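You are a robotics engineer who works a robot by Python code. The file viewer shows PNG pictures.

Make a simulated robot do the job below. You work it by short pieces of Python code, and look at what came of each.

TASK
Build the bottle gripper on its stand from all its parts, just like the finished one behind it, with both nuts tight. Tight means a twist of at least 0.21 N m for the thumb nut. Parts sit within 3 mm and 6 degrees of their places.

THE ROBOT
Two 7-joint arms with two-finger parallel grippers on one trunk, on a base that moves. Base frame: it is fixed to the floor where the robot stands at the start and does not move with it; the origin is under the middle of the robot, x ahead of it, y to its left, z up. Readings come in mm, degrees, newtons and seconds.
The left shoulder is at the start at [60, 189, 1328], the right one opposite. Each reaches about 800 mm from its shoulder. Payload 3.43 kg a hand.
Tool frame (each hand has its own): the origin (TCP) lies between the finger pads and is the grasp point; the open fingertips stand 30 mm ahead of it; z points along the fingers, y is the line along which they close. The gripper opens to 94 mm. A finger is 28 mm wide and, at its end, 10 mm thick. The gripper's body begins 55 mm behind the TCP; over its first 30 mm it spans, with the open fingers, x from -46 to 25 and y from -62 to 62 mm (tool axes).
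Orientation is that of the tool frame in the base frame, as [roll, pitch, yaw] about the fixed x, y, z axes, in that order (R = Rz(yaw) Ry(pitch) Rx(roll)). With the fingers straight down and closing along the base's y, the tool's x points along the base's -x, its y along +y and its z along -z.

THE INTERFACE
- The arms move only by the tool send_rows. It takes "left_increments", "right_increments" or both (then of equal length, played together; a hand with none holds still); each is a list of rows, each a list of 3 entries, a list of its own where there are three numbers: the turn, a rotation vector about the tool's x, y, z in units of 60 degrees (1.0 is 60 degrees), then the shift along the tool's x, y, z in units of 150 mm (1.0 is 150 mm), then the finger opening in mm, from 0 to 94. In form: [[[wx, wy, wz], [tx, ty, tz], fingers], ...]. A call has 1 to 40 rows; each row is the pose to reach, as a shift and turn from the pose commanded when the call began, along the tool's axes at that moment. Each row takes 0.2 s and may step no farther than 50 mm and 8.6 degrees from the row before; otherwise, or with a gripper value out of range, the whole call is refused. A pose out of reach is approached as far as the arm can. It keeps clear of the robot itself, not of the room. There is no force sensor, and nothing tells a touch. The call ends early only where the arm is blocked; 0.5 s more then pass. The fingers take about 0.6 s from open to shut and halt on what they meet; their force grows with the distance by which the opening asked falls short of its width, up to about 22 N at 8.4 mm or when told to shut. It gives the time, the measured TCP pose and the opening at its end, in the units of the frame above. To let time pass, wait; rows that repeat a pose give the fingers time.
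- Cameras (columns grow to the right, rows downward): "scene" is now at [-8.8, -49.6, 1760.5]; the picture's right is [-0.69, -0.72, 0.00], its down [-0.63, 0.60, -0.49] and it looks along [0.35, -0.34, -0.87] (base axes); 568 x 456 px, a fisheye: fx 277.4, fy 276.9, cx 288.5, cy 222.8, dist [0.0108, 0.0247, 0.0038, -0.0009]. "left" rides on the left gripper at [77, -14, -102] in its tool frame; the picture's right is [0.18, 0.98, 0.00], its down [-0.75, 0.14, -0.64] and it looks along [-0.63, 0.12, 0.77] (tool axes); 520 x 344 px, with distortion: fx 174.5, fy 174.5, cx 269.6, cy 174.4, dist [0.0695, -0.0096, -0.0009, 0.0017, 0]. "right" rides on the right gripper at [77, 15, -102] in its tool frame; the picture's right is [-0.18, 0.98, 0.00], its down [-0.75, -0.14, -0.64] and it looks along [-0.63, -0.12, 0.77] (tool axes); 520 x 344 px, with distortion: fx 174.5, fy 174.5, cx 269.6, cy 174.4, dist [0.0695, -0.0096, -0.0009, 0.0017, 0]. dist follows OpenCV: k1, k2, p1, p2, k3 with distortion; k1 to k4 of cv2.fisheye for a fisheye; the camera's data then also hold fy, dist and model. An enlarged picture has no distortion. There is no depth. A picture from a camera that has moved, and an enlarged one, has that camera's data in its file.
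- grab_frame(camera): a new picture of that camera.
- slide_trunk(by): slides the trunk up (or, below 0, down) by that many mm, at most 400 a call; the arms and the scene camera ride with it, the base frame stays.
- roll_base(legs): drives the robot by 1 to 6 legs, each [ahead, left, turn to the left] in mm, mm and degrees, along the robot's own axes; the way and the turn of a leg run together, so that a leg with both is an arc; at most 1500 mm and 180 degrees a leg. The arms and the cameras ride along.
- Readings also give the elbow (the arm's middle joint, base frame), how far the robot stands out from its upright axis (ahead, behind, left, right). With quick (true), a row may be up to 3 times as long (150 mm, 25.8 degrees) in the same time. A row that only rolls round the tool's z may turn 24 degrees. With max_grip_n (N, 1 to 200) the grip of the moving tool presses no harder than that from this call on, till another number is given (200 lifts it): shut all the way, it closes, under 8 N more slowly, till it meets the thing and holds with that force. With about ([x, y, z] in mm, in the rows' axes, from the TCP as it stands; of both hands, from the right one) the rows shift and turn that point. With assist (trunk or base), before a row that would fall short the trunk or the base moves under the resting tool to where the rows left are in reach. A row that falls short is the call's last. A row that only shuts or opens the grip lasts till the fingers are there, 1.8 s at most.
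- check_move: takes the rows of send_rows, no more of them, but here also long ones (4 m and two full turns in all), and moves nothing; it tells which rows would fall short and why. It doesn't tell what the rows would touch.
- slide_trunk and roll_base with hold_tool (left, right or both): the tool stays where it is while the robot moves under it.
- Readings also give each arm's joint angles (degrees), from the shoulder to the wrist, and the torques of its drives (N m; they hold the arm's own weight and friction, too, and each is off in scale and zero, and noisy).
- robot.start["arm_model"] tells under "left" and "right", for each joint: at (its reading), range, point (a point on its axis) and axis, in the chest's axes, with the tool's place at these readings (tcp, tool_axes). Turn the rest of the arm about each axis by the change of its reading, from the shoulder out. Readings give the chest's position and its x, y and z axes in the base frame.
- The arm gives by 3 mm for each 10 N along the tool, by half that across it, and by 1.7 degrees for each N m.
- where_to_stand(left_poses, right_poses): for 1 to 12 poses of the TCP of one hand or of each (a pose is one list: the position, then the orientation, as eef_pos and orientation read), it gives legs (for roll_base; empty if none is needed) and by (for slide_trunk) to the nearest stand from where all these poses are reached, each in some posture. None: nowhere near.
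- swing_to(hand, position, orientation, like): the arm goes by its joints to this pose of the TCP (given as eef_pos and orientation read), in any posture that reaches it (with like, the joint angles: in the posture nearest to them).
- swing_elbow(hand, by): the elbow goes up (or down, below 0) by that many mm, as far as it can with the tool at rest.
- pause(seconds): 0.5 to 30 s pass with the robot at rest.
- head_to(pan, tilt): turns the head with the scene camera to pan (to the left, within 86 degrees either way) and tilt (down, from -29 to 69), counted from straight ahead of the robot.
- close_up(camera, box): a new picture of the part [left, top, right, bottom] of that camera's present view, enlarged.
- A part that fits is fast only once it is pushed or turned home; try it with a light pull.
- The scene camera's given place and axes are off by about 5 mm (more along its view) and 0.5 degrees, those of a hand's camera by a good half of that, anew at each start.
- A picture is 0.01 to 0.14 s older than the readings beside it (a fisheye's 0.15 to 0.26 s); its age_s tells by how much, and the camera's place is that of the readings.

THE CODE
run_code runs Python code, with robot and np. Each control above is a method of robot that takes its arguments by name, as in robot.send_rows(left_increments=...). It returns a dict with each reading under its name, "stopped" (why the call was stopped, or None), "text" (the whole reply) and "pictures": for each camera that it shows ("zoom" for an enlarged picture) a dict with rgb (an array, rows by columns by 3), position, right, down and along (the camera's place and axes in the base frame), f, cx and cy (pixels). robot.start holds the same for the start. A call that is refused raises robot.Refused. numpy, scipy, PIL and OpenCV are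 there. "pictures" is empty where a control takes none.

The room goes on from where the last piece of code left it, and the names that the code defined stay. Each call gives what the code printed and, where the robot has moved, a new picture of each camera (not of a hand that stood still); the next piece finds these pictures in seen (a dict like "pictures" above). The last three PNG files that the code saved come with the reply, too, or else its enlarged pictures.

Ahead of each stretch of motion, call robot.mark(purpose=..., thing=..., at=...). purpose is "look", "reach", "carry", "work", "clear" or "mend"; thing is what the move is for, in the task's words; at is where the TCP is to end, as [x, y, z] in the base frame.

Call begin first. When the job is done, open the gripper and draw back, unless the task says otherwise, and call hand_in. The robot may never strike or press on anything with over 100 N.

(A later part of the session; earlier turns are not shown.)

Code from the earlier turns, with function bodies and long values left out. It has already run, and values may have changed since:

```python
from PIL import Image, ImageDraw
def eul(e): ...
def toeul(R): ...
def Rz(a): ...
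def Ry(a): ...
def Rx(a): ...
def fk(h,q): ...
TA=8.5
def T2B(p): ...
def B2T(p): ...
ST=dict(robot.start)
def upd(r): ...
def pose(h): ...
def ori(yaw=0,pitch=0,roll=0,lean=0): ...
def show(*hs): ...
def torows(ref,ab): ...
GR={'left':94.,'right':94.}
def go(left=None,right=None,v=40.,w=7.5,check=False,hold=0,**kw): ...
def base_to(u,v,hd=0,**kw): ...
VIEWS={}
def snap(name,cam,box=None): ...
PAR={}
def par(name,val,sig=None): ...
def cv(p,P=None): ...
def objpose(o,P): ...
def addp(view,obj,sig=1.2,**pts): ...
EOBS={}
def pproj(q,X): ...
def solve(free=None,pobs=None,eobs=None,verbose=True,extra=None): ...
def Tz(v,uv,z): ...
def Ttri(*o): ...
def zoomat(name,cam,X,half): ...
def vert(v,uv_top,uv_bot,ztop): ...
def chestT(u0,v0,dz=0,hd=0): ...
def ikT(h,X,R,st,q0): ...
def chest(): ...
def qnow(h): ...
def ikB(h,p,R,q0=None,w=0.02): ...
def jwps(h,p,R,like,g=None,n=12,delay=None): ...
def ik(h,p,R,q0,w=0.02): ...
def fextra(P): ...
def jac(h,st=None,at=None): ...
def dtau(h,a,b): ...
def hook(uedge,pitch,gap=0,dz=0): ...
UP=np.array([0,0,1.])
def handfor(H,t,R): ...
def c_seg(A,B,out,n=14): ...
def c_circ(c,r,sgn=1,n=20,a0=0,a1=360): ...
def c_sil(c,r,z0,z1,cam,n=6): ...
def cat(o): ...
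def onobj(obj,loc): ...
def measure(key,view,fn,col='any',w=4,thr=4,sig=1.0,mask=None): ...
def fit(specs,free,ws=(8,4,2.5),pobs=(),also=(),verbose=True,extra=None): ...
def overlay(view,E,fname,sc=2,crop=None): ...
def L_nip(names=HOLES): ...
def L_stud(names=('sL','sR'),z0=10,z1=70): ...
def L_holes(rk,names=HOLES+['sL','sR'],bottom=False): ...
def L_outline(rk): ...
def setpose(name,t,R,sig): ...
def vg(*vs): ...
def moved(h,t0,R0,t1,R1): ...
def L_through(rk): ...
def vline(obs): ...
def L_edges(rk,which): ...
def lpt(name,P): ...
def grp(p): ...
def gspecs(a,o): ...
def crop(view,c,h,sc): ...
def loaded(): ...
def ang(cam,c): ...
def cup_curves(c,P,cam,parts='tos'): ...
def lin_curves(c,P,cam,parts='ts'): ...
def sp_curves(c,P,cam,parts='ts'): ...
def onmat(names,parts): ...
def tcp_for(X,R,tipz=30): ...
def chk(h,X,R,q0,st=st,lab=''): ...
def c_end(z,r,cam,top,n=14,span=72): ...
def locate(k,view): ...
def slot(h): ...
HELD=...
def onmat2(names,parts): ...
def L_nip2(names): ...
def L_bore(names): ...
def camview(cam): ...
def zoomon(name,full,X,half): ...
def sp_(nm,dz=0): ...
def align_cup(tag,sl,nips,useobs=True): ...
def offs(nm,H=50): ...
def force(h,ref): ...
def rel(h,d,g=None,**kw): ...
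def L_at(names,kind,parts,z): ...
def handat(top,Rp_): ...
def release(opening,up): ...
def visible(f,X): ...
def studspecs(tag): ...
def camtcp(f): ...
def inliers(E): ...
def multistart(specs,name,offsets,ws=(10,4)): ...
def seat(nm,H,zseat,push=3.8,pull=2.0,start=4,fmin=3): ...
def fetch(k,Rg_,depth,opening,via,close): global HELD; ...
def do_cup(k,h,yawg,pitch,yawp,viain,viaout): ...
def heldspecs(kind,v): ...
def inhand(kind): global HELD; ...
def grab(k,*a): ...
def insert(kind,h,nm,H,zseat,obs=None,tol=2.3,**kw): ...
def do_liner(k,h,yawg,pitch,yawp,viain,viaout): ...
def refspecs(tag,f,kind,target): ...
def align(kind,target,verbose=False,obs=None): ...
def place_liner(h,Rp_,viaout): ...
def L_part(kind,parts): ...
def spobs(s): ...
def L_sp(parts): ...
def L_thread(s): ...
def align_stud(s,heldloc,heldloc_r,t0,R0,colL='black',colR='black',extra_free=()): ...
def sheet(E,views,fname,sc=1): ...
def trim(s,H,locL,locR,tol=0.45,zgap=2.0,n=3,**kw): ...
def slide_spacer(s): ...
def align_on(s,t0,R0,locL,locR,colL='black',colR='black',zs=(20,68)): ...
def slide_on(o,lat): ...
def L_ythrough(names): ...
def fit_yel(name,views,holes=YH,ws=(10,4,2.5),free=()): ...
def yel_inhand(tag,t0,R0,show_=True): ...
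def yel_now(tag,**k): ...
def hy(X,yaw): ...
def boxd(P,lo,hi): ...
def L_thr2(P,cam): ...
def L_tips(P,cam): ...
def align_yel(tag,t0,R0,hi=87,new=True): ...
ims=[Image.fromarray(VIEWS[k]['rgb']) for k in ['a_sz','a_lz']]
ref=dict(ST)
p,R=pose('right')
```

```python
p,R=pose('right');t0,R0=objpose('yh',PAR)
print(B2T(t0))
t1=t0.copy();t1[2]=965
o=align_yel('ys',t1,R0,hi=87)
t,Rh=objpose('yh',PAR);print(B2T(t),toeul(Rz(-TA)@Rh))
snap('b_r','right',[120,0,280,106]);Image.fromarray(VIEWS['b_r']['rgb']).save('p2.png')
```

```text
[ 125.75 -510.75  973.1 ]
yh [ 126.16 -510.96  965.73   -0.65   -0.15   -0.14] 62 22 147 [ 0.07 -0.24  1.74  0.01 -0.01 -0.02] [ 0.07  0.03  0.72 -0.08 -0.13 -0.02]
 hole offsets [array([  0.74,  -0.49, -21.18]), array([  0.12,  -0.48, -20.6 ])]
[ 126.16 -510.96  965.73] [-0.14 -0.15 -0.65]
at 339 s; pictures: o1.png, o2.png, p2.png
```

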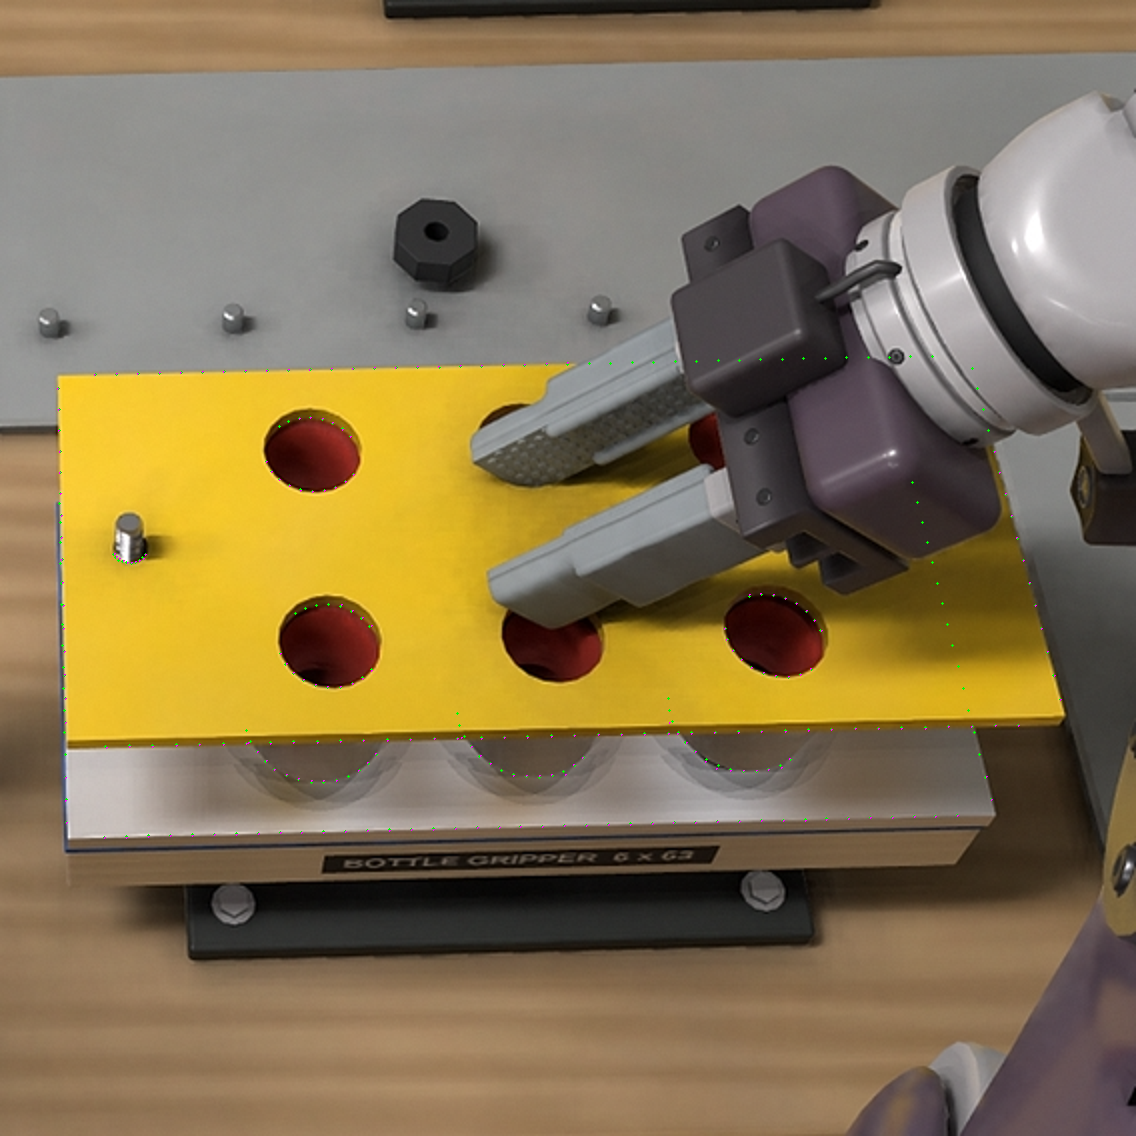

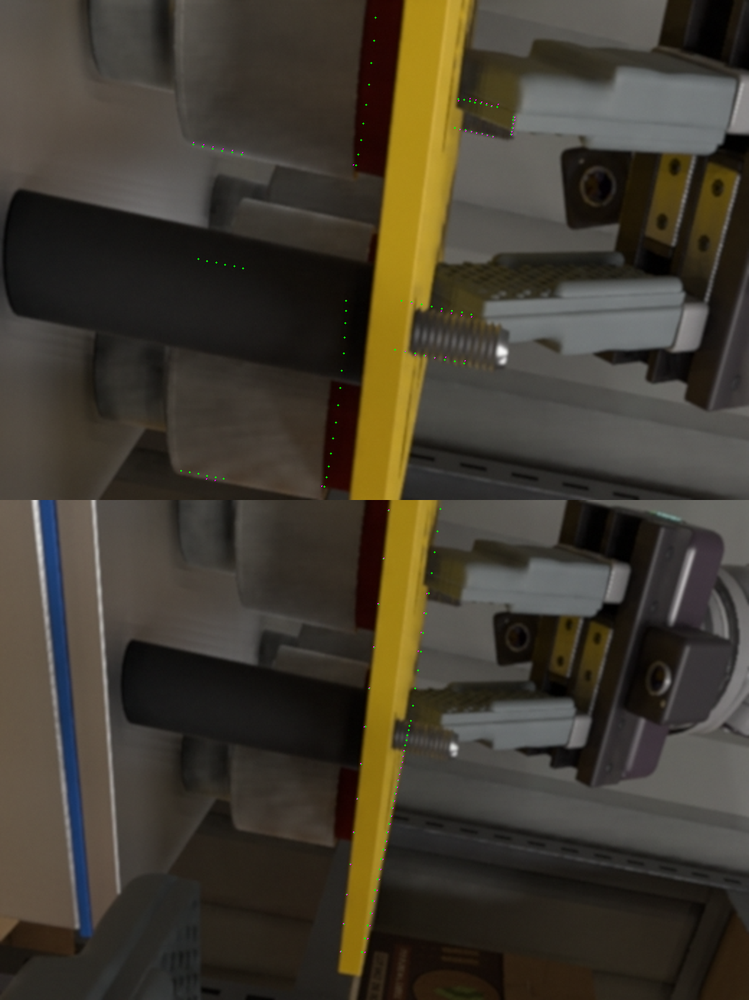

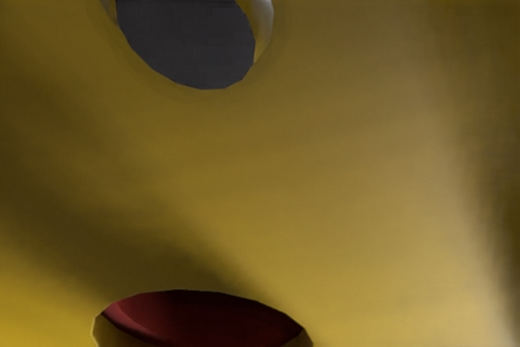

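```python
zoomat('n1_s','scene',[324,-518,842],14);Image.fromarray(VIEWS['n1_s']['rgb']).save('p0.png')
```

```text
at 339 s; pictures: p0.png
```

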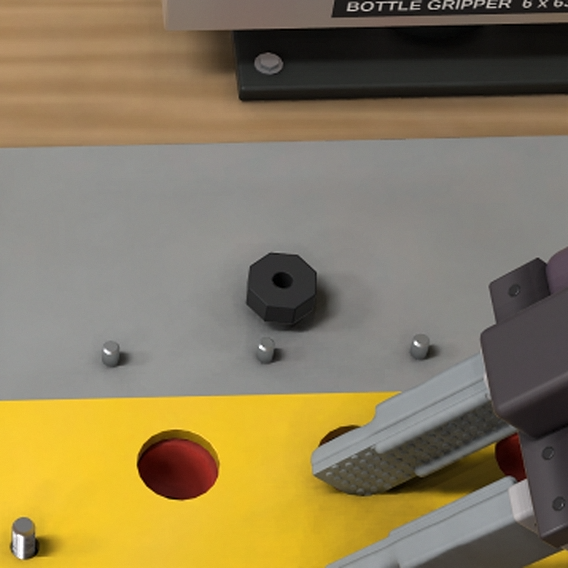

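```python
def crop(view,box,sc,fname,gamma=1):
    a=VIEWS[view]['rgb'].astype(float);a=(255*(a/255)**gamma).astype(np.uint8)
    im=Image.fromarray(a).crop(box);im.resize((im.width*sc,im.height*sc),Image.BICUBIC).save(fname)
crop('n1_s',(232,238,332,338),9,'p0.png',0.6)
print([k for k in VIEWS if 'n' in k][:80])
```

```text
['stand', 'fing', 'A_s_stand', 'A_r_stand', 'A_l_stand', 'Y_l_nut', 'n1_s']
at 339 s; pictures: p0.png
```

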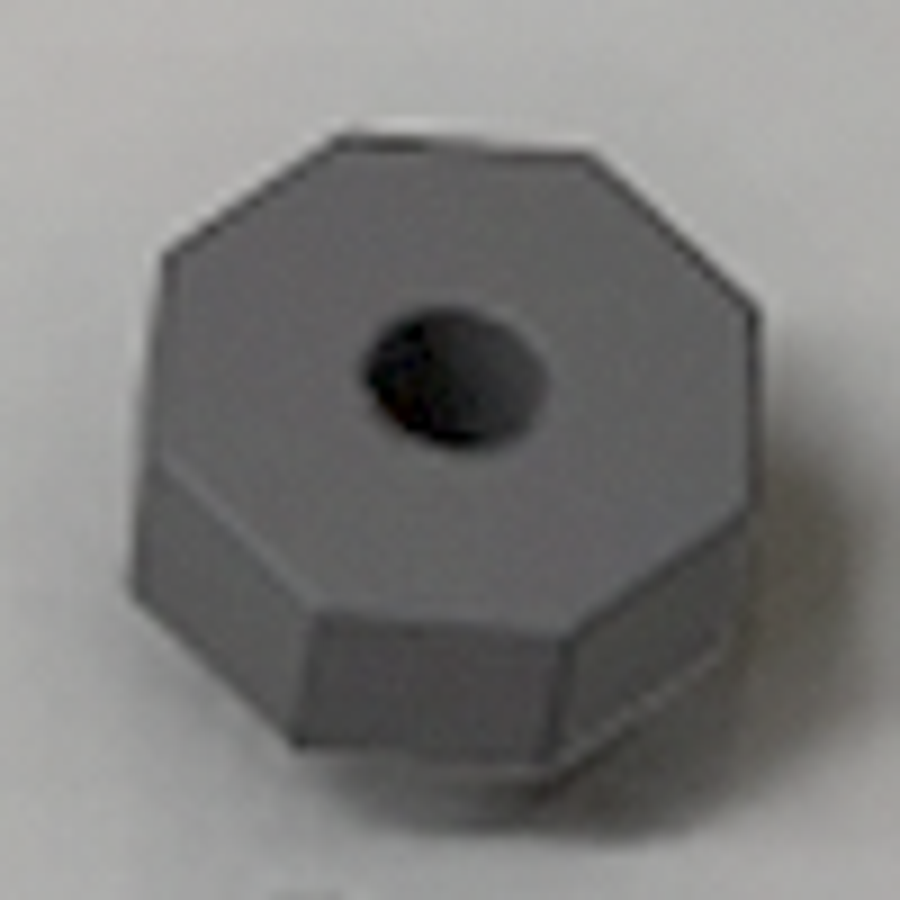

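```python
cor=np.array([(338,128),(594,148),(768,310),(756,515),(568,640),(316,612),(148,450),(160,252)],float)
uv=(cor+.5)/9-.5+[232,238]
X=np.array([Tz('n1_s',u,847) for u in uv]).reshape(8,3);c=X.mean(0);d=X-c
print(c,np.hypot(d[:,0],d[:,1]).round(1),(np.degrees(np.arctan2(d[:,1],d[:,0]))%45).round(1))
print('hole',Tz('n1_s',(np.array([456,380.])+.5)/9-.5+[232,238],847),Tz('n1_s',(np.array([360,372.])+.5)/9-.5+[232,238],847),Tz('n1_s',(np.array([552,388.])+.5)/9-.5+[232,238],847))
low=np.array([(128,586),(294,748),(548,772)],float);uvl=(low+.5)/9-.5+[232,238]
for z in (834,835,836,837): print(z,[Tz('n1_s',u,z).round(1).ravel()[:2] for u in uvl],X[[6,5,4],:2].round(1).tolist())
for lab,Xt in (('n1',[324,-518,835]),('sL',[126.7,-392.5,990]),('sR',[124.7,-628.5,990]),('n2',[125,-802,835])):
    for like in ([20,30,30,100,0,25,0],[20,30,30,100,-160,-25,0]):
        q,e=ikB('right',tcp_for(Xt,ori(0)),ori(0),like);print(lab,q.round(0),round(e,1))
```

```text
[ 323.01 -517.24  847.  ] [16.2 16.3 16.2 16.2 16.2 16.  15.9 16. ] [14.5 13.9 13.3 12.7 13.1 13.5 13.2 13.5]
hole [ 323.04 -517.25  847.  ] [ 323.7  -512.61  847.  ] [ 322.39 -521.89  847.  ]
834 [array([ 320.5, -502.2]), array([ 310.4, -509.3]), array([ 308.6, -521.6])] [[319.4, -501.7], [309.4, -508.9], [307.2, -520.9]]
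835 [array([ 319.8, -502. ]), array([ 309.7, -509.1]), array([ 307.9, -521.4])] [[319.4, -501.7], [309.4, -508.9], [307.2, -520.9]]
836 [array([ 319.1, -501.8]), array([ 309. , -508.9]), array([ 307.2, -521.2])] [[319.4, -501.7], [309.4, -508.9], [307.2, -520.9]]
837 [array([ 318.4, -501.6]), array([ 308.3, -508.7]), array([ 306.5, -521. ])] [[319.4, -501.7], [309.4, -508.9], [307.2, -520.9]]
n1 [ 8. 57. 19. 68.  0. 37.  2.] 0.0
n1 [  12.   71.  -15.   94. -163.  -27.  163.] 29.8
sL [-16.  10.  26. 113.   0.  31.  26.] 0.0
sL [  -7.   31.  -14.  138. -163.  -25.  171.] 50.7
sR [ 29.   7.  27. 117.   0.  29. -19.] 0.0
sR [  33.   28.  -11.  141. -163.  -21.  141.] 22.8
n2 [ 53.  42.  29.  89.   0.  20. -44.] 0.0
n2 [  55.   64.  -14.  117. -163.  -13.  118.] 14.4
at 339 s; pictures: none, as the robot has not moved
```

```python
PAR['n1']=np.array([323.0,-517.2])
p,R=pose('right');c,Rc=chest()
def simj(h,q0,q1,n=10,delay=None):
    c,Rc=chest()
    for a in np.linspace(0,1,n+1):
        aa=np.full(7,a)
        if delay:
            for j,(s0,s1) in delay.items(): aa[j]=np.clip((a-s0)/(s1-s0),0,1)
        q=q0+aa*(q1-q0);t,Rt,pts,_=fk(h,q);t=c+Rc@t;Rt=Rc@Rt
        print(round(a,1),q.round(0),'tip',B2T(t+Rt@[0,0,30]).round(0),'cam',B2T(t+Rt@[90,15,-95]).round(0),'z',(Rz(-TA)@Rt[:,2]).round(2))
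q0,e=ikB('right',p+45*UP,R)
for yaw,zt in((126,920),(81,920),(126,960)):
    Rg=ori(yaw);q1,e=ikB('right',tcp_for([323,-517.2,zt],Rg),Rg,[8,45,25,75,0,35,-yaw]);print(yaw,zt,e)
    simj('right',q0,q1)
```

```text
126 920 0.0005456949844604819
0.0 [  35.    9.   39.  106. -132.  -59.   28.] tip [ 126. -502. 1015.] cam [ 110. -654. 1042.] z [ 0.    0.69 -0.72]
0.1 [  32.   12.   37.  103. -119.  -48.   12.] tip [ 204. -517. 1005.] cam [ 175. -664. 1042.] z [ 0.24  0.61 -0.76]
0.2 [  30.   16.   35.   99. -106.  -38.   -3.] tip [ 272. -539. 1001.] cam [ 228. -678. 1053.] z [ 0.43  0.48 -0.77]
0.3 [ 27.  19.  34.  96. -93. -28. -18.] tip [ 326. -567.  999.] cam [ 268. -693. 1068.] z [ 0.56  0.31 -0.77]
0.4 [ 24.  23.  32.  92. -79. -17. -33.] tip [ 363. -595.  997.] cam [ 295. -703. 1083.] z [ 0.62  0.14 -0.77]
0.5 [ 22.  27.  30.  89. -66.  -7. -48.] tip [ 384. -617.  990.] cam [ 313. -707. 1095.] z [ 0.62 -0.01 -0.78]
0.6 [ 19.  30.  28.  85. -53.   3. -64.] tip [ 389. -630.  979.] cam [ 325. -702. 1100.] z [ 0.56 -0.13 -0.82]
0.7 [ 16.  34.  26.  82. -40.  13. -79.] tip [ 382. -627.  963.] cam [ 335. -690. 1097.] z [ 0.45 -0.2  -0.87]
0.8 [ 14.  37.  24.  78. -26.  24. -94.] tip [ 367. -608.  945.] cam [ 345. -669. 1086.] z [ 0.31 -0.2  -0.93]
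0.9 [  11.   41.   22.   75.  -13.   34. -109.] tip [ 346. -570.  929.] cam [ 355. -639. 1068.] z [ 0.16 -0.13 -0.98]
1.0 [   8.   45.   20.   71.    0.   44. -124.] tip [ 323. -517.  920.] cam [ 364. -599. 1045.] z [ 0.  0. -1.]
81 920 0.0005477486045448913
0.0 [  35.    9.   39.  106. -132.  -59.   28.] tip [ 126. -502. 1015.] cam [ 110. -654. 1042.] z [ 0.    0.69 -0.72]
0.1 [  32.   12.   37.  103. -119.  -48.   17.] tip [ 204. -517. 1005.] cam [ 168. -663. 1041.] z [ 0.24  0.61 -0.76]
0.2 [  30.   16.   35.   99. -106.  -38.    6.] tip [ 272. -539. 1001.] cam [ 215. -676. 1047.] z [ 0.43  0.48 -0.77]
0.3 [ 27.  19.  34.  96. -93. -28.  -4.] tip [ 326. -567.  999.] cam [ 250. -689. 1057.] z [ 0.56  0.31 -0.77]
0.4 [ 24.  23.  32.  92. -79. -17. -15.] tip [ 363. -595.  997.] cam [ 273. -699. 1066.] z [ 0.62  0.14 -0.77]
0.5 [ 22.  27.  30.  89. -66.  -7. -26.] tip [ 384. -617.  990.] cam [ 285. -703. 1073.] z [ 0.62 -0.01 -0.78]
0.6 [ 19.  30.  28.  85. -53.   3. -37.] tip [ 389. -630.  979.] cam [ 290. -699. 1075.] z [ 0.56 -0.13 -0.82]
0.7 [ 16.  34.  26.  82. -40.  13. -47.] tip [ 382. -627.  963.] cam [ 292. -687. 1074.] z [ 0.45 -0.2  -0.87]
0.8 [ 14.  37.  24.  78. -26.  24. -58.] tip [ 367. -608.  945.] cam [ 292. -666. 1068.] z [ 0.31 -0.2  -0.93]
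0.9 [ 11.  41.  22.  75. -13.  34. -69.] tip [ 346. -570.  929.] cam [ 293. -639. 1058.] z [ 0.16 -0.13 -0.98]
1.0 [  8.  45.  20.  71.   0.  44. -79.] tip [ 323. -517.  920.] cam [ 294. -604. 1045.] z [ 0.  0. -1.]
126 960 0.0008876713756716035
0.0 [  35.    9.   39.  106. -132.  -59.   28.] tip [ 126. -502. 1015.] cam [ 110. -654. 1042.] z [ 0.    0.69 -0.72]
0.1 [  32.   12.   37.  103. -119.  -48.   12.] tip [ 206. -519. 1007.] cam [ 176. -665. 1045.] z [ 0.25  0.6  -0.76]
0.2 [  30.   15.   35.   99. -106.  -37.   -3.] tip [ 275. -544. 1006.] cam [ 230. -681. 1060.] z [ 0.44  0.46 -0.77]
0.3 [ 27.  18.  33.  96. -93. -26. -18.] tip [ 330. -573. 1009.] cam [ 269. -697. 1080.] z [ 0.58  0.29 -0.76]
0.4 [ 24.  21.  31.  93. -79. -16. -33.] tip [ 367. -603. 1012.] cam [ 295. -707. 1100.] z [ 0.64  0.11 -0.76]
0.5 [ 22.  25.  29.  89. -66.  -5. -48.] tip [ 387. -626. 1010.] cam [ 311. -711. 1116.] z [ 0.63 -0.05 -0.77]
0.6 [ 19.  28.  27.  86. -53.   6. -64.] tip [ 391. -639. 1003.] cam [ 323. -706. 1125.] z [ 0.57 -0.17 -0.81]
0.7 [ 16.  31.  25.  82. -40.  17. -79.] tip [ 383. -635.  991.] cam [ 333. -693. 1126.] z [ 0.45 -0.23 -0.86]
0.8 [ 14.  34.  23.  79. -26.  27. -94.] tip [ 367. -614.  977.] cam [ 343. -671. 1119.] z [ 0.31 -0.22 -0.92]
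0.9 [  11.   37.   20.   76.  -13.   38. -109.] tip [ 346. -573.  965.] cam [ 354. -641. 1104.] z [ 0.16 -0.14 -0.98]
1.0 [   8.   41.   18.   72.    0.   49. -124.] tip [ 323. -517.  960.] cam [ 364. -599. 1085.] z [ 0.  0. -1.]
at 339 s; pictures: none, as the robot has not moved
```

```python
p,R=pose('right')
robot.mark(purpose='clear',thing='yellow plate',at=(p+45*UP).round(1).tolist())
ref=dict(ST)
go(right=[(None,None,51)],hold=0)
print(ST['right_gripper_width'],force('right',ref).round(1))
r=go(right=[(p+10*UP,R,51),(p+45*UP,R,54)],v=14)
show('right')
zoomat('c_sz','scene',[126,-510,965],58);zoomat('c_lz','left',[126,-420,960],60)
for i,k in enumerate(['c_sz','c_lz']):
    im=Image.fromarray(VIEWS[k]['rgb']);im=im.resize((int(im.width*1.6),int(im.height*1.6)),Image.LANCZOS);im.save(f'p{i}.png')
```

```text
50.9 [-1.  -0.6  0.8]
right T [ 124.8 -524.2 1036.4] eul [-179.8   44.4  -90.1] w 53.7 q [35.4, 8.2, 39.2, 106.9, -132.3, -59.0, 27.1] tau [-0.2, -11.29, -6.04, -2.63, 0.32, -0.69, -0.13]
at 341 s; pictures: scene, right, p0.png, p1.png
```

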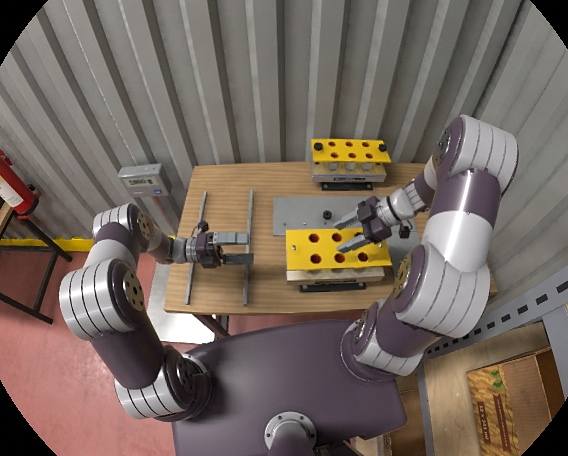

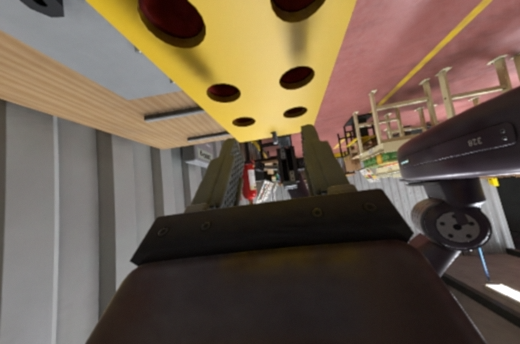

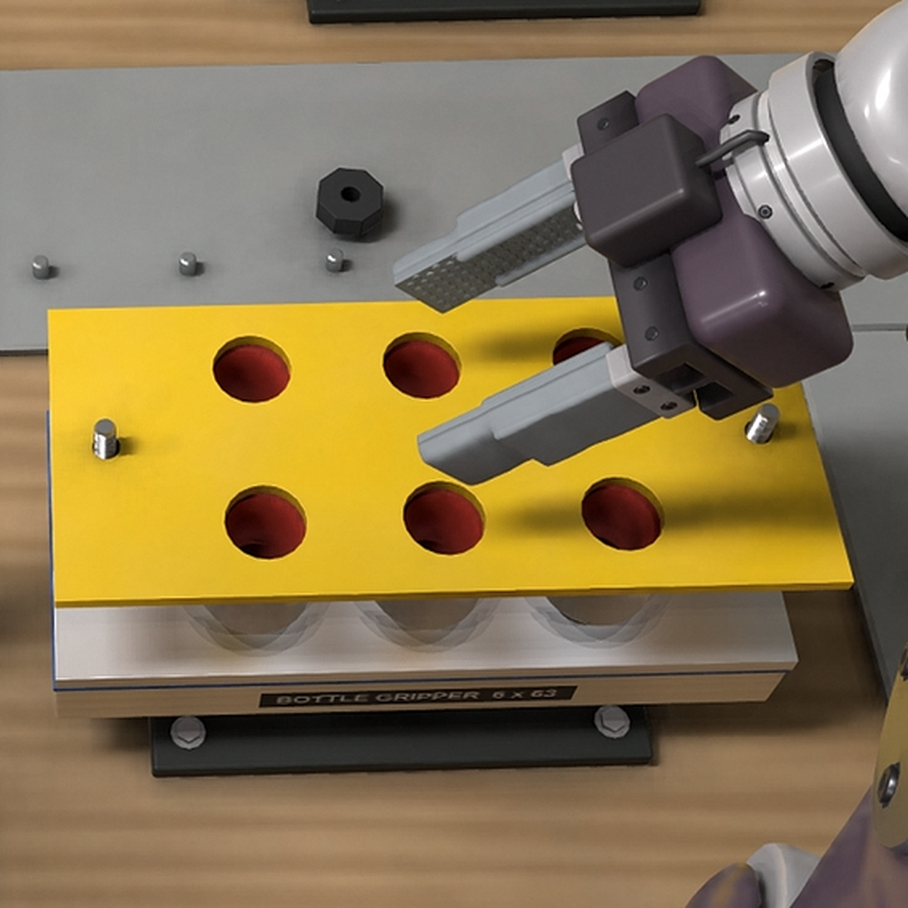

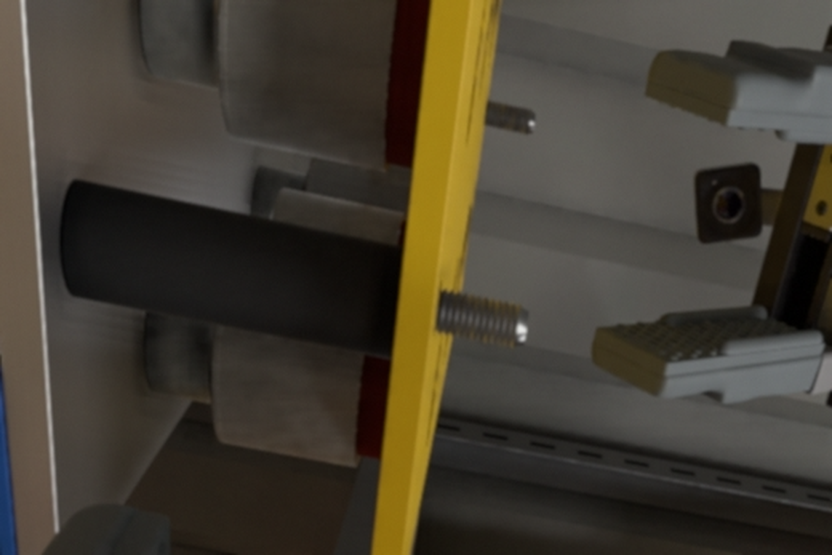

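```python
Rg=ori(125.9);pg=tcp_for([323,-517.2,834.5],Rg);pa=pg+50*UP
q0=qnow('right');q1,e=ikB('right',pa,Rg,[8,50,22,72,0,38,-124]);print(q1,e)
c,Rc=chest();mx=0
for a in np.linspace(0,1,21):
    t,Rt,_,_=fk('right',q0+a*(q1-q0));t=c+Rc@t;Rt=Rc@Rt
    P_=np.array([B2T(t+Rt@[x,y,z]) for x,y,z in [(14,38,30),(14,-38,30),(-14,38,30),(-14,-38,30),(-46,62,-55),(-46,-62,-55),(25,62,-55),(25,-62,-55),(100,15,-90)]])
    mx=max(mx,P_[P_[:,2]<1010][:,0].max() if (P_[:,2]<1010).any() else 0)
    over=P_[P_[:,0]<205]
    if len(over): print(round(a,2),'lowest over the assembly',over[:,2].min().round())
print('max u below 1010',mx)
assert mx<435
robot.mark(purpose='reach',thing='thumb nut',at=pg.round(1).tolist())
r=upd(robot.swing_to(hand='right',position=pa.tolist(),orientation=toeul(Rg).tolist(),like=q1.tolist()))
print(r['text']);show('right')
```

```text
[   8.23   49.35   19.83   70.13    0.08   40.69 -124.19] 0.006964091485043267
0.0 lowest over the assembly 1007.0
0.05 lowest over the assembly 995.0
0.1 lowest over the assembly 986.0
0.15 lowest over the assembly 979.0
0.2 lowest over the assembly 1022.0
0.25 lowest over the assembly 1041.0
max u below 1010 421.6396002338467
t: 343.9
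left_eef_pos: [523.0, -68.2, 989.3]
left_orientation: [89.8, -0.3, 8.4]
left_gripper_width: 92.9
left_joint angles: [8.3, 39.0, 62.0, 63.0, -107.5, -95.1, -75.0]
left_joint torques: [1.89, -10.72, -8.0, -3.42, 0.14, -1.37, -0.06]
left_elbow: [395.5, 85.0, 1242.0]
right_eef_pos: [765.7, -296.0, 915.3]
right_orientation: [179.9, 0.2, -45.3]
right_gripper_width: 53.7
right_joint angles: [8.1, 48.6, 22.2, 68.9, 0.1, 40.3, -124.3]
right_joint torques: [0.14, -22.44, -7.46, -3.25, 0.05, 0.0, -0.14]
right_elbow: [570.4, -333.6, 1307.4]
trunk travel left (down, up): [-749.0, 241.0]
robot x, y, heading: [172.8, -223.6, 18.4]
stands out: [593.0, 248.0, 283.0, 358.0]
chest position: [178.3, -224.0, 1181.8]
chest axes: [[0.9483, 0.3173, -0.0023], [-0.3173, 0.9483, 0.0002], [0.0022, 0.0005, 1.0]]
head pan, tilt: [-11.9, 55.1]
right T [ 322.4 -515.7  915.3] eul [179.9   0.2 -53.8] w 53.7 q [8.1, 48.6, 22.2, 68.9, 0.1, 40.3, -124.3] tau [0.14, -22.44, -7.46, -3.25, 0.05, 0.0, -0.14]
at 344 s; pictures: scene, right
```

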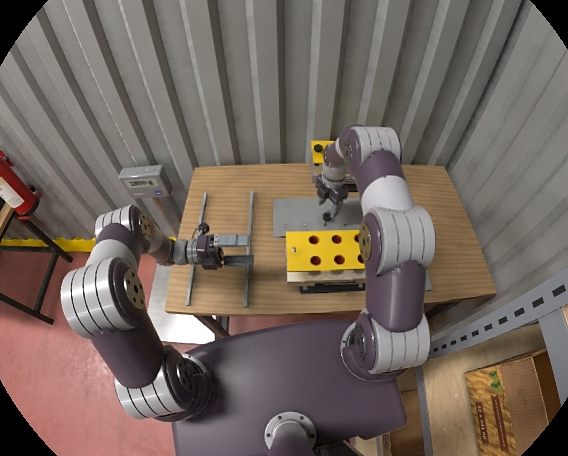

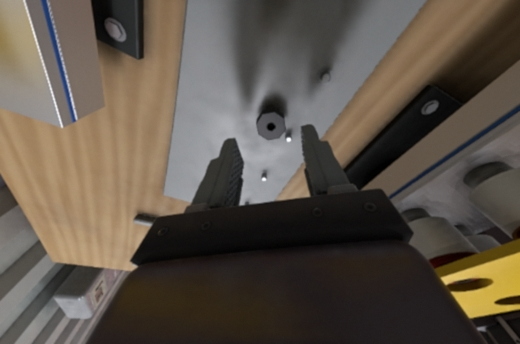

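```python
par('nutd',[15.0,11.3,4.7,9.,21.],[.4,.6,.5,2,2])   # apothem, head height, hole radius, collar radius, total height
def L_nut(parts='oh',n=4):
    def loc(P,cam):
        a,h,rh,rc,H=P['nutd'];Rr=a/np.cos(np.pi/8);o=[]
        for k in range(8):
            t=k*np.pi/4;nrm=np.array([np.cos(t),np.sin(t),0]);A=Rr*np.array([np.cos(t-np.pi/8),np.sin(t-np.pi/8),0]);B=Rr*np.array([np.cos(t+np.pi/8),np.sin(t+np.pi/8),0])
            A,B=A+.1*(B-A),B-.1*(B-A)
            front=(cam-a*nrm)@nrm>0;dz=np.array([0,0,-h if front else 0])
            if 'o' in parts: o.append(c_seg(A+dz,B+dz,nrm,n))
            if 't' in parts: o.append(c_seg(A,B,nrm,n))
        if 'h' in parts: o.append(c_circ([0,0,0],rh,-1,12))
        return cat(o)
    return loc
zoomat('n1_r','right',[323,-517,844],30);zoomat('n1_s2','scene',[323,-517,860],45)
par('nut',[323,-517.2,847,-9.1],[3,3,1.5,3])
E=fit([('n1_r',onobj('nut',L_nut('o')),'any','no',dict(thr=1.5)),('n1_r',onobj('nut',L_nut('h')),'any','nh',dict(thr=1)),('n1_s',onobj('nut',L_nut('o',3)),'any','no',dict(thr=3,sig=1)),('n1_s',onobj('nut',L_nut('h')),'any','nh',dict(thr=2))],['nut','nutd'],ws=(12,6,3))
overlay('n1_r',E,'o1.png',2);overlay('n1_s',E,'o2.png',6,crop=(222,228,342,348))
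f=camview('right');p=camtcp(f);R=pose('right')[1];print('camtcp',B2T(p),'nut in tool',R.T@(objpose('nut',PAR)[0]-p), 'HELD',HELD)
```

```text
nut [ 321.41 -517.6   848.78   -8.46] +- [0.04 0.07 0.18 0.4 ]
nutd [14.78 12.18  4.95  9.   21.  ] +- [0.04 0.23 0.05 2.   2.  ]
rms [] [('n1_r', 32, 0.22), ('n1_r', 10, 0.28), ('n1_s', 21, 1.14), ('n1_s', 11, 1.31)]
camtcp [ 323.31 -516.65  915.24] nut in tool [-0.12  1.97 66.47] HELD (array([-0.49,  0.2 , 12.57]), array([[-0.94,  0.34,  0.  ],
       [ 0.34,  0.94,  0.  ],
       [ 0.  ,  0.  , -1.  ]]))
at 344 s; pictures: o1.png, o2.png
```

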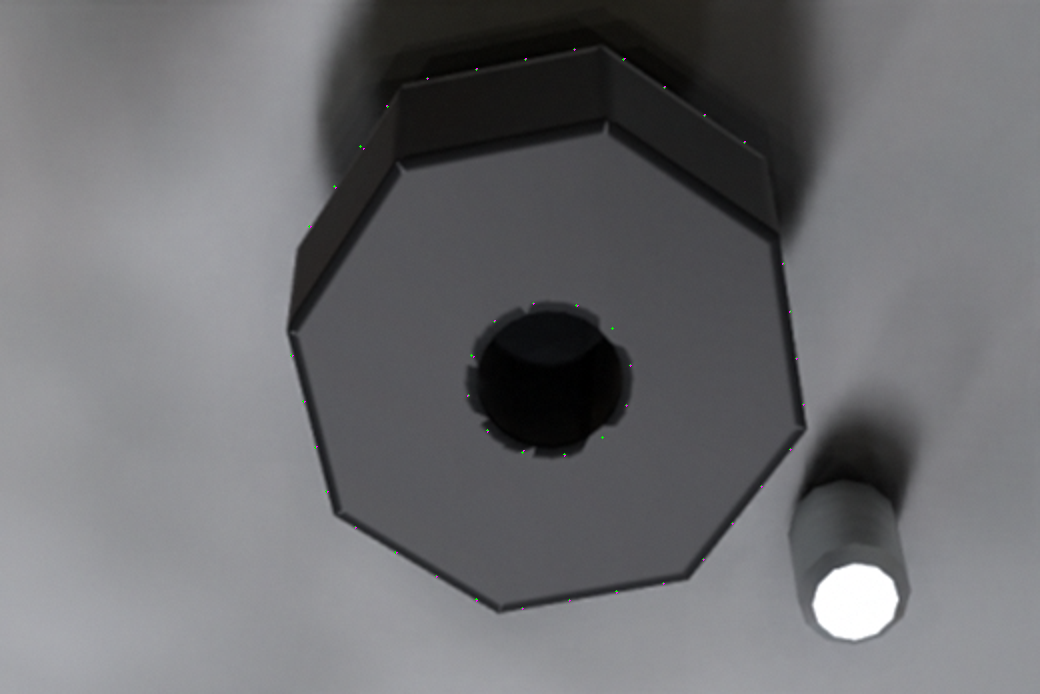

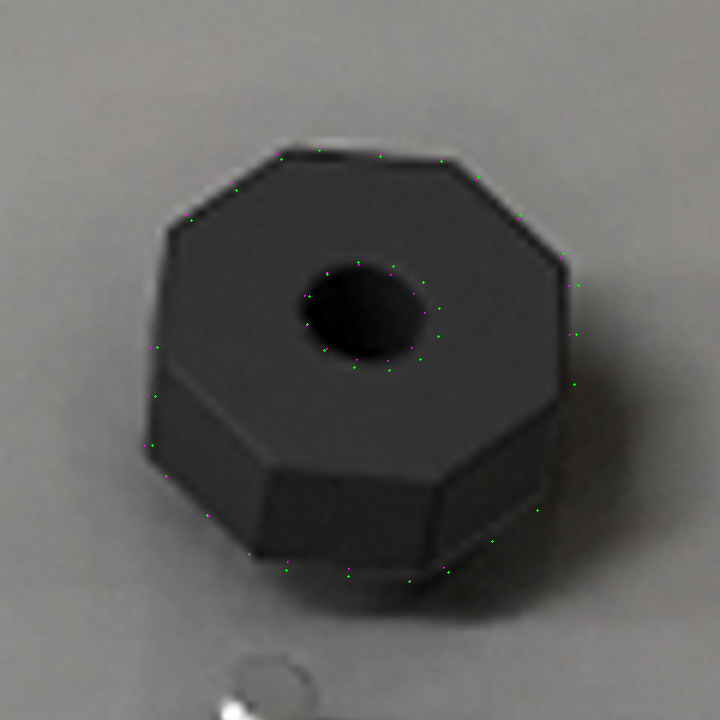

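```python
Xp=Ttri(('n1_r',(855/2,600/2)),('n1_s',(266,345)))
print(Xp)
R=pose('right')[1];Xq=np.array(Xp[0] if isinstance(Xp,tuple) else Xp).ravel()[:3];print(R.T@(T2B(Xq)-objpose('nut',PAR)[0]))
```

```text
(array([ 294. , -507.9,  838.8]), [0.2, 0.2])
[-23.98  16.37  10.09]
at 344 s; pictures: none, as the robot has not moved
```

```python
par('nut',[321.4,-517.6,848,-8.5],[3,3,.01,3])
E=fit([('n1_r',onobj('nut',L_nut('o')),'any','no',dict(thr=1.5)),('n1_r',onobj('nut',L_nut('h')),'any','nh',dict(thr=1))],['nut','nutd'],ws=(8,3))
for k in [k for k in EOBS if k[0].startswith('n1_')]: del EOBS[k]
X=PAR['nut'][:3].copy();Rg=ori(PAR['nut'][3]+135);pg=tcp_for(X-[0,0,13],Rg)
ST['right_eef_pos']=camtcp(VIEWS['n1_r']).tolist()
robot.mark(purpose='reach',thing='thumb nut',at=pg.round(1).tolist())
go(right=[(pg+22*UP,Rg,46),(pg,Rg,44)],v=14)
go(right=[(None,None,18)],hold=1)
show('right')
NH=(Rg.T@(T2B(X)-pg),Rg.T@Rz(TA+PAR['nut'][3]));print(NH[0])
def nut_inhand(tag,free_z=1.0,save=True):
    global NH
    f=camview('right');R=pose('right')[1];p=camtcp(f);setpose('nuth',p+R@NH[0],R@NH[1],[2,2,free_z,2,.3,.3])
    zoomon(tag,f,objpose('nuth',PAR)[0]-4*UP,42)
    sp=[(tag,onobj('nuth',L_nut('t')),'any','no',dict(thr=1.2)),(tag,onobj('nuth',L_nut('h')),'any','nh',dict(thr=1))]
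    n=multistart(sp,'nuth',[(0,0,0),(1,0,0),(-1,0,0),(0,1,0),(0,-1,0)],ws=(8,4));E=fit(sp,['nuth'],ws=(3,),verbose=False)
    t,Rn=objpose('nuth',PAR);H=(R.T@(t-p),R.T@Rn);print('nut in hand',H[0],'yaw',np.degrees(np.arctan2(H[1][1,0],H[1][0,0]))%45,n)
    if save: overlay(tag,E,'o1.png',2)
    for k in [k for k in EOBS if k[0]==tag]: del EOBS[k]
    return H
H=nut_inhand('nh1')
```

```text
nut [ 321.24 -517.28  848.     -8.44] +- [0.04 0.04 0.01 0.4 ]
nutd [14.84 12.29  4.97  9.   21.  ] +- [0.03 0.24 0.05 2.   2.  ]
rms [] [('n1_r', 32, 0.18), ('n1_r', 10, 0.28)]
right T [ 321.5 -517.1  864.8] eul [-179.7   -0.2  -53.9] w 28.9 q [8.2, 54.6, 23.8, 66.1, 0.1, 35.1, -124.4] tau [-0.48, -22.58, -7.36, -3.33, -0.04, 0.04, -0.09]
[ 0.  0. 17.]
nut in hand [ 0.29  0.67 15.79] yaw 0.19561415183679998 25
at 346 s; pictures: scene, right, o1.png
```

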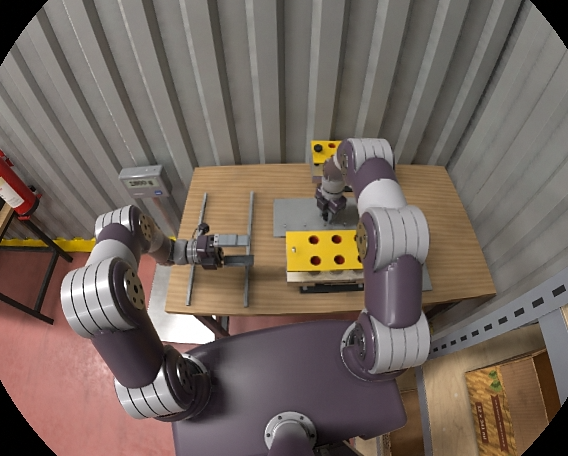

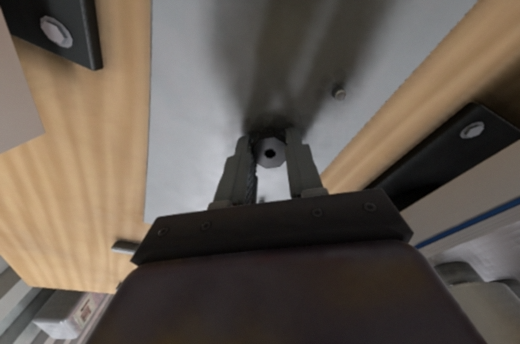

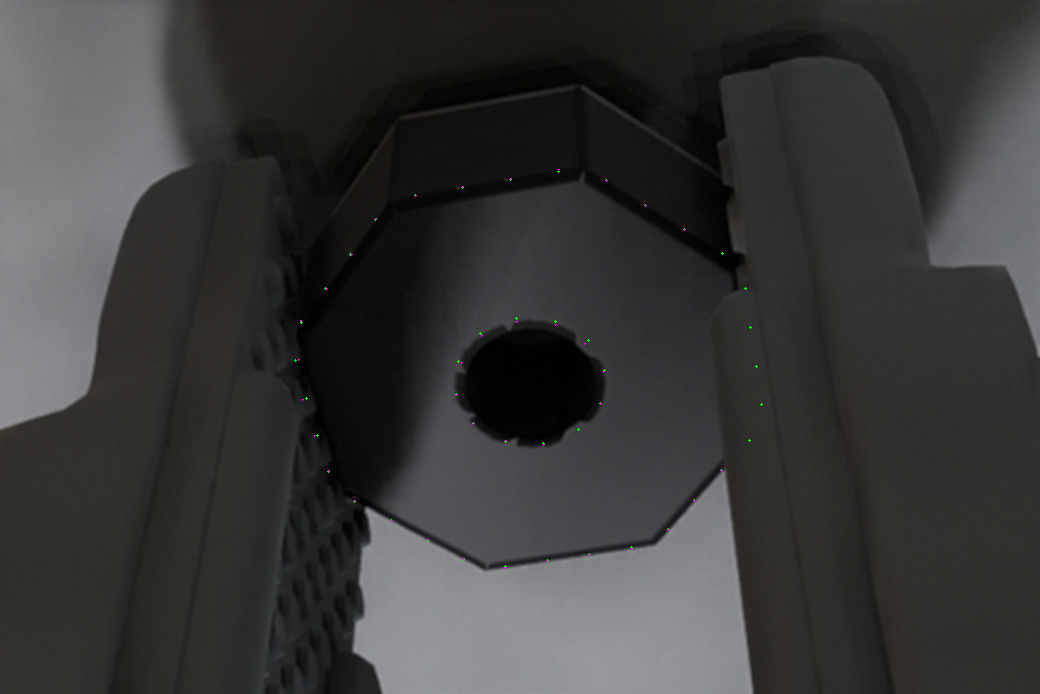

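```python
NH=(np.array([-0.3,0.55,16.7]),H[1])
SL=B2T(sp_('tL'));SR=B2T(sp_('tR'));print(SL,SR)
p,R=pose('right');ST['right_eef_pos']=((p+camtcp(VIEWS['nh1']))/2).tolist();p,R=pose('right')
Rh=ori(186)
def tcp_nut(Xtop,R): return T2B(Xtop)-R@NH[0]
ph=tcp_nut(SL+[0,0,22+24],Rh)
wps=[(p+25*UP,R,None),(T2B([312,-511,975]),ori(135),None),(T2B([285,-494,1028]),ori(146),None),(T2B([235,-462,1048]),ori(159),None),(ph,Rh,None)]
go(right=wps,v=36,check=True)
robot.mark(purpose='carry',thing='thumb nut',at=(ph-24*UP).round(1).tolist())
r=go(right=wps,v=36);show('right');print(ST["right joints allow a turn about the tool's z of"])
zoomat('h1_l','left',SL+[0,0,22],42);zoomat('h1_s','scene',SL+[0,0,15],40)
f=camview('right');zoomon('h1_r',f,T2B(SL+[0,0,25]),60)
for i,k in enumerate(['h1_l','h1_s','h1_r']):
    im=Image.fromarray(VIEWS[k]['rgb']);im=im.resize((int(im.width*1.8),int(im.height*1.8)),Image.LANCZOS);im.save(f'p{i}.png')
```

```text
[ 126.76 -392.51  981.19] [ 124.73 -628.48  981.19]
12 every row is in reach
right T [ 126.9 -391.7 1045.3] eul [179.7   0.3   6. ] w 28.9 q [-16.4, 4.9, 30.1, 109.3, -0.3, 36.0, -159.5] tau [0.32, -11.33, -6.47, -3.68, -0.01, 0.11, -0.1]
[330.0, -10.0]
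at 349 s; pictures: scene, right, p0.png, p1.png, p2.png
```

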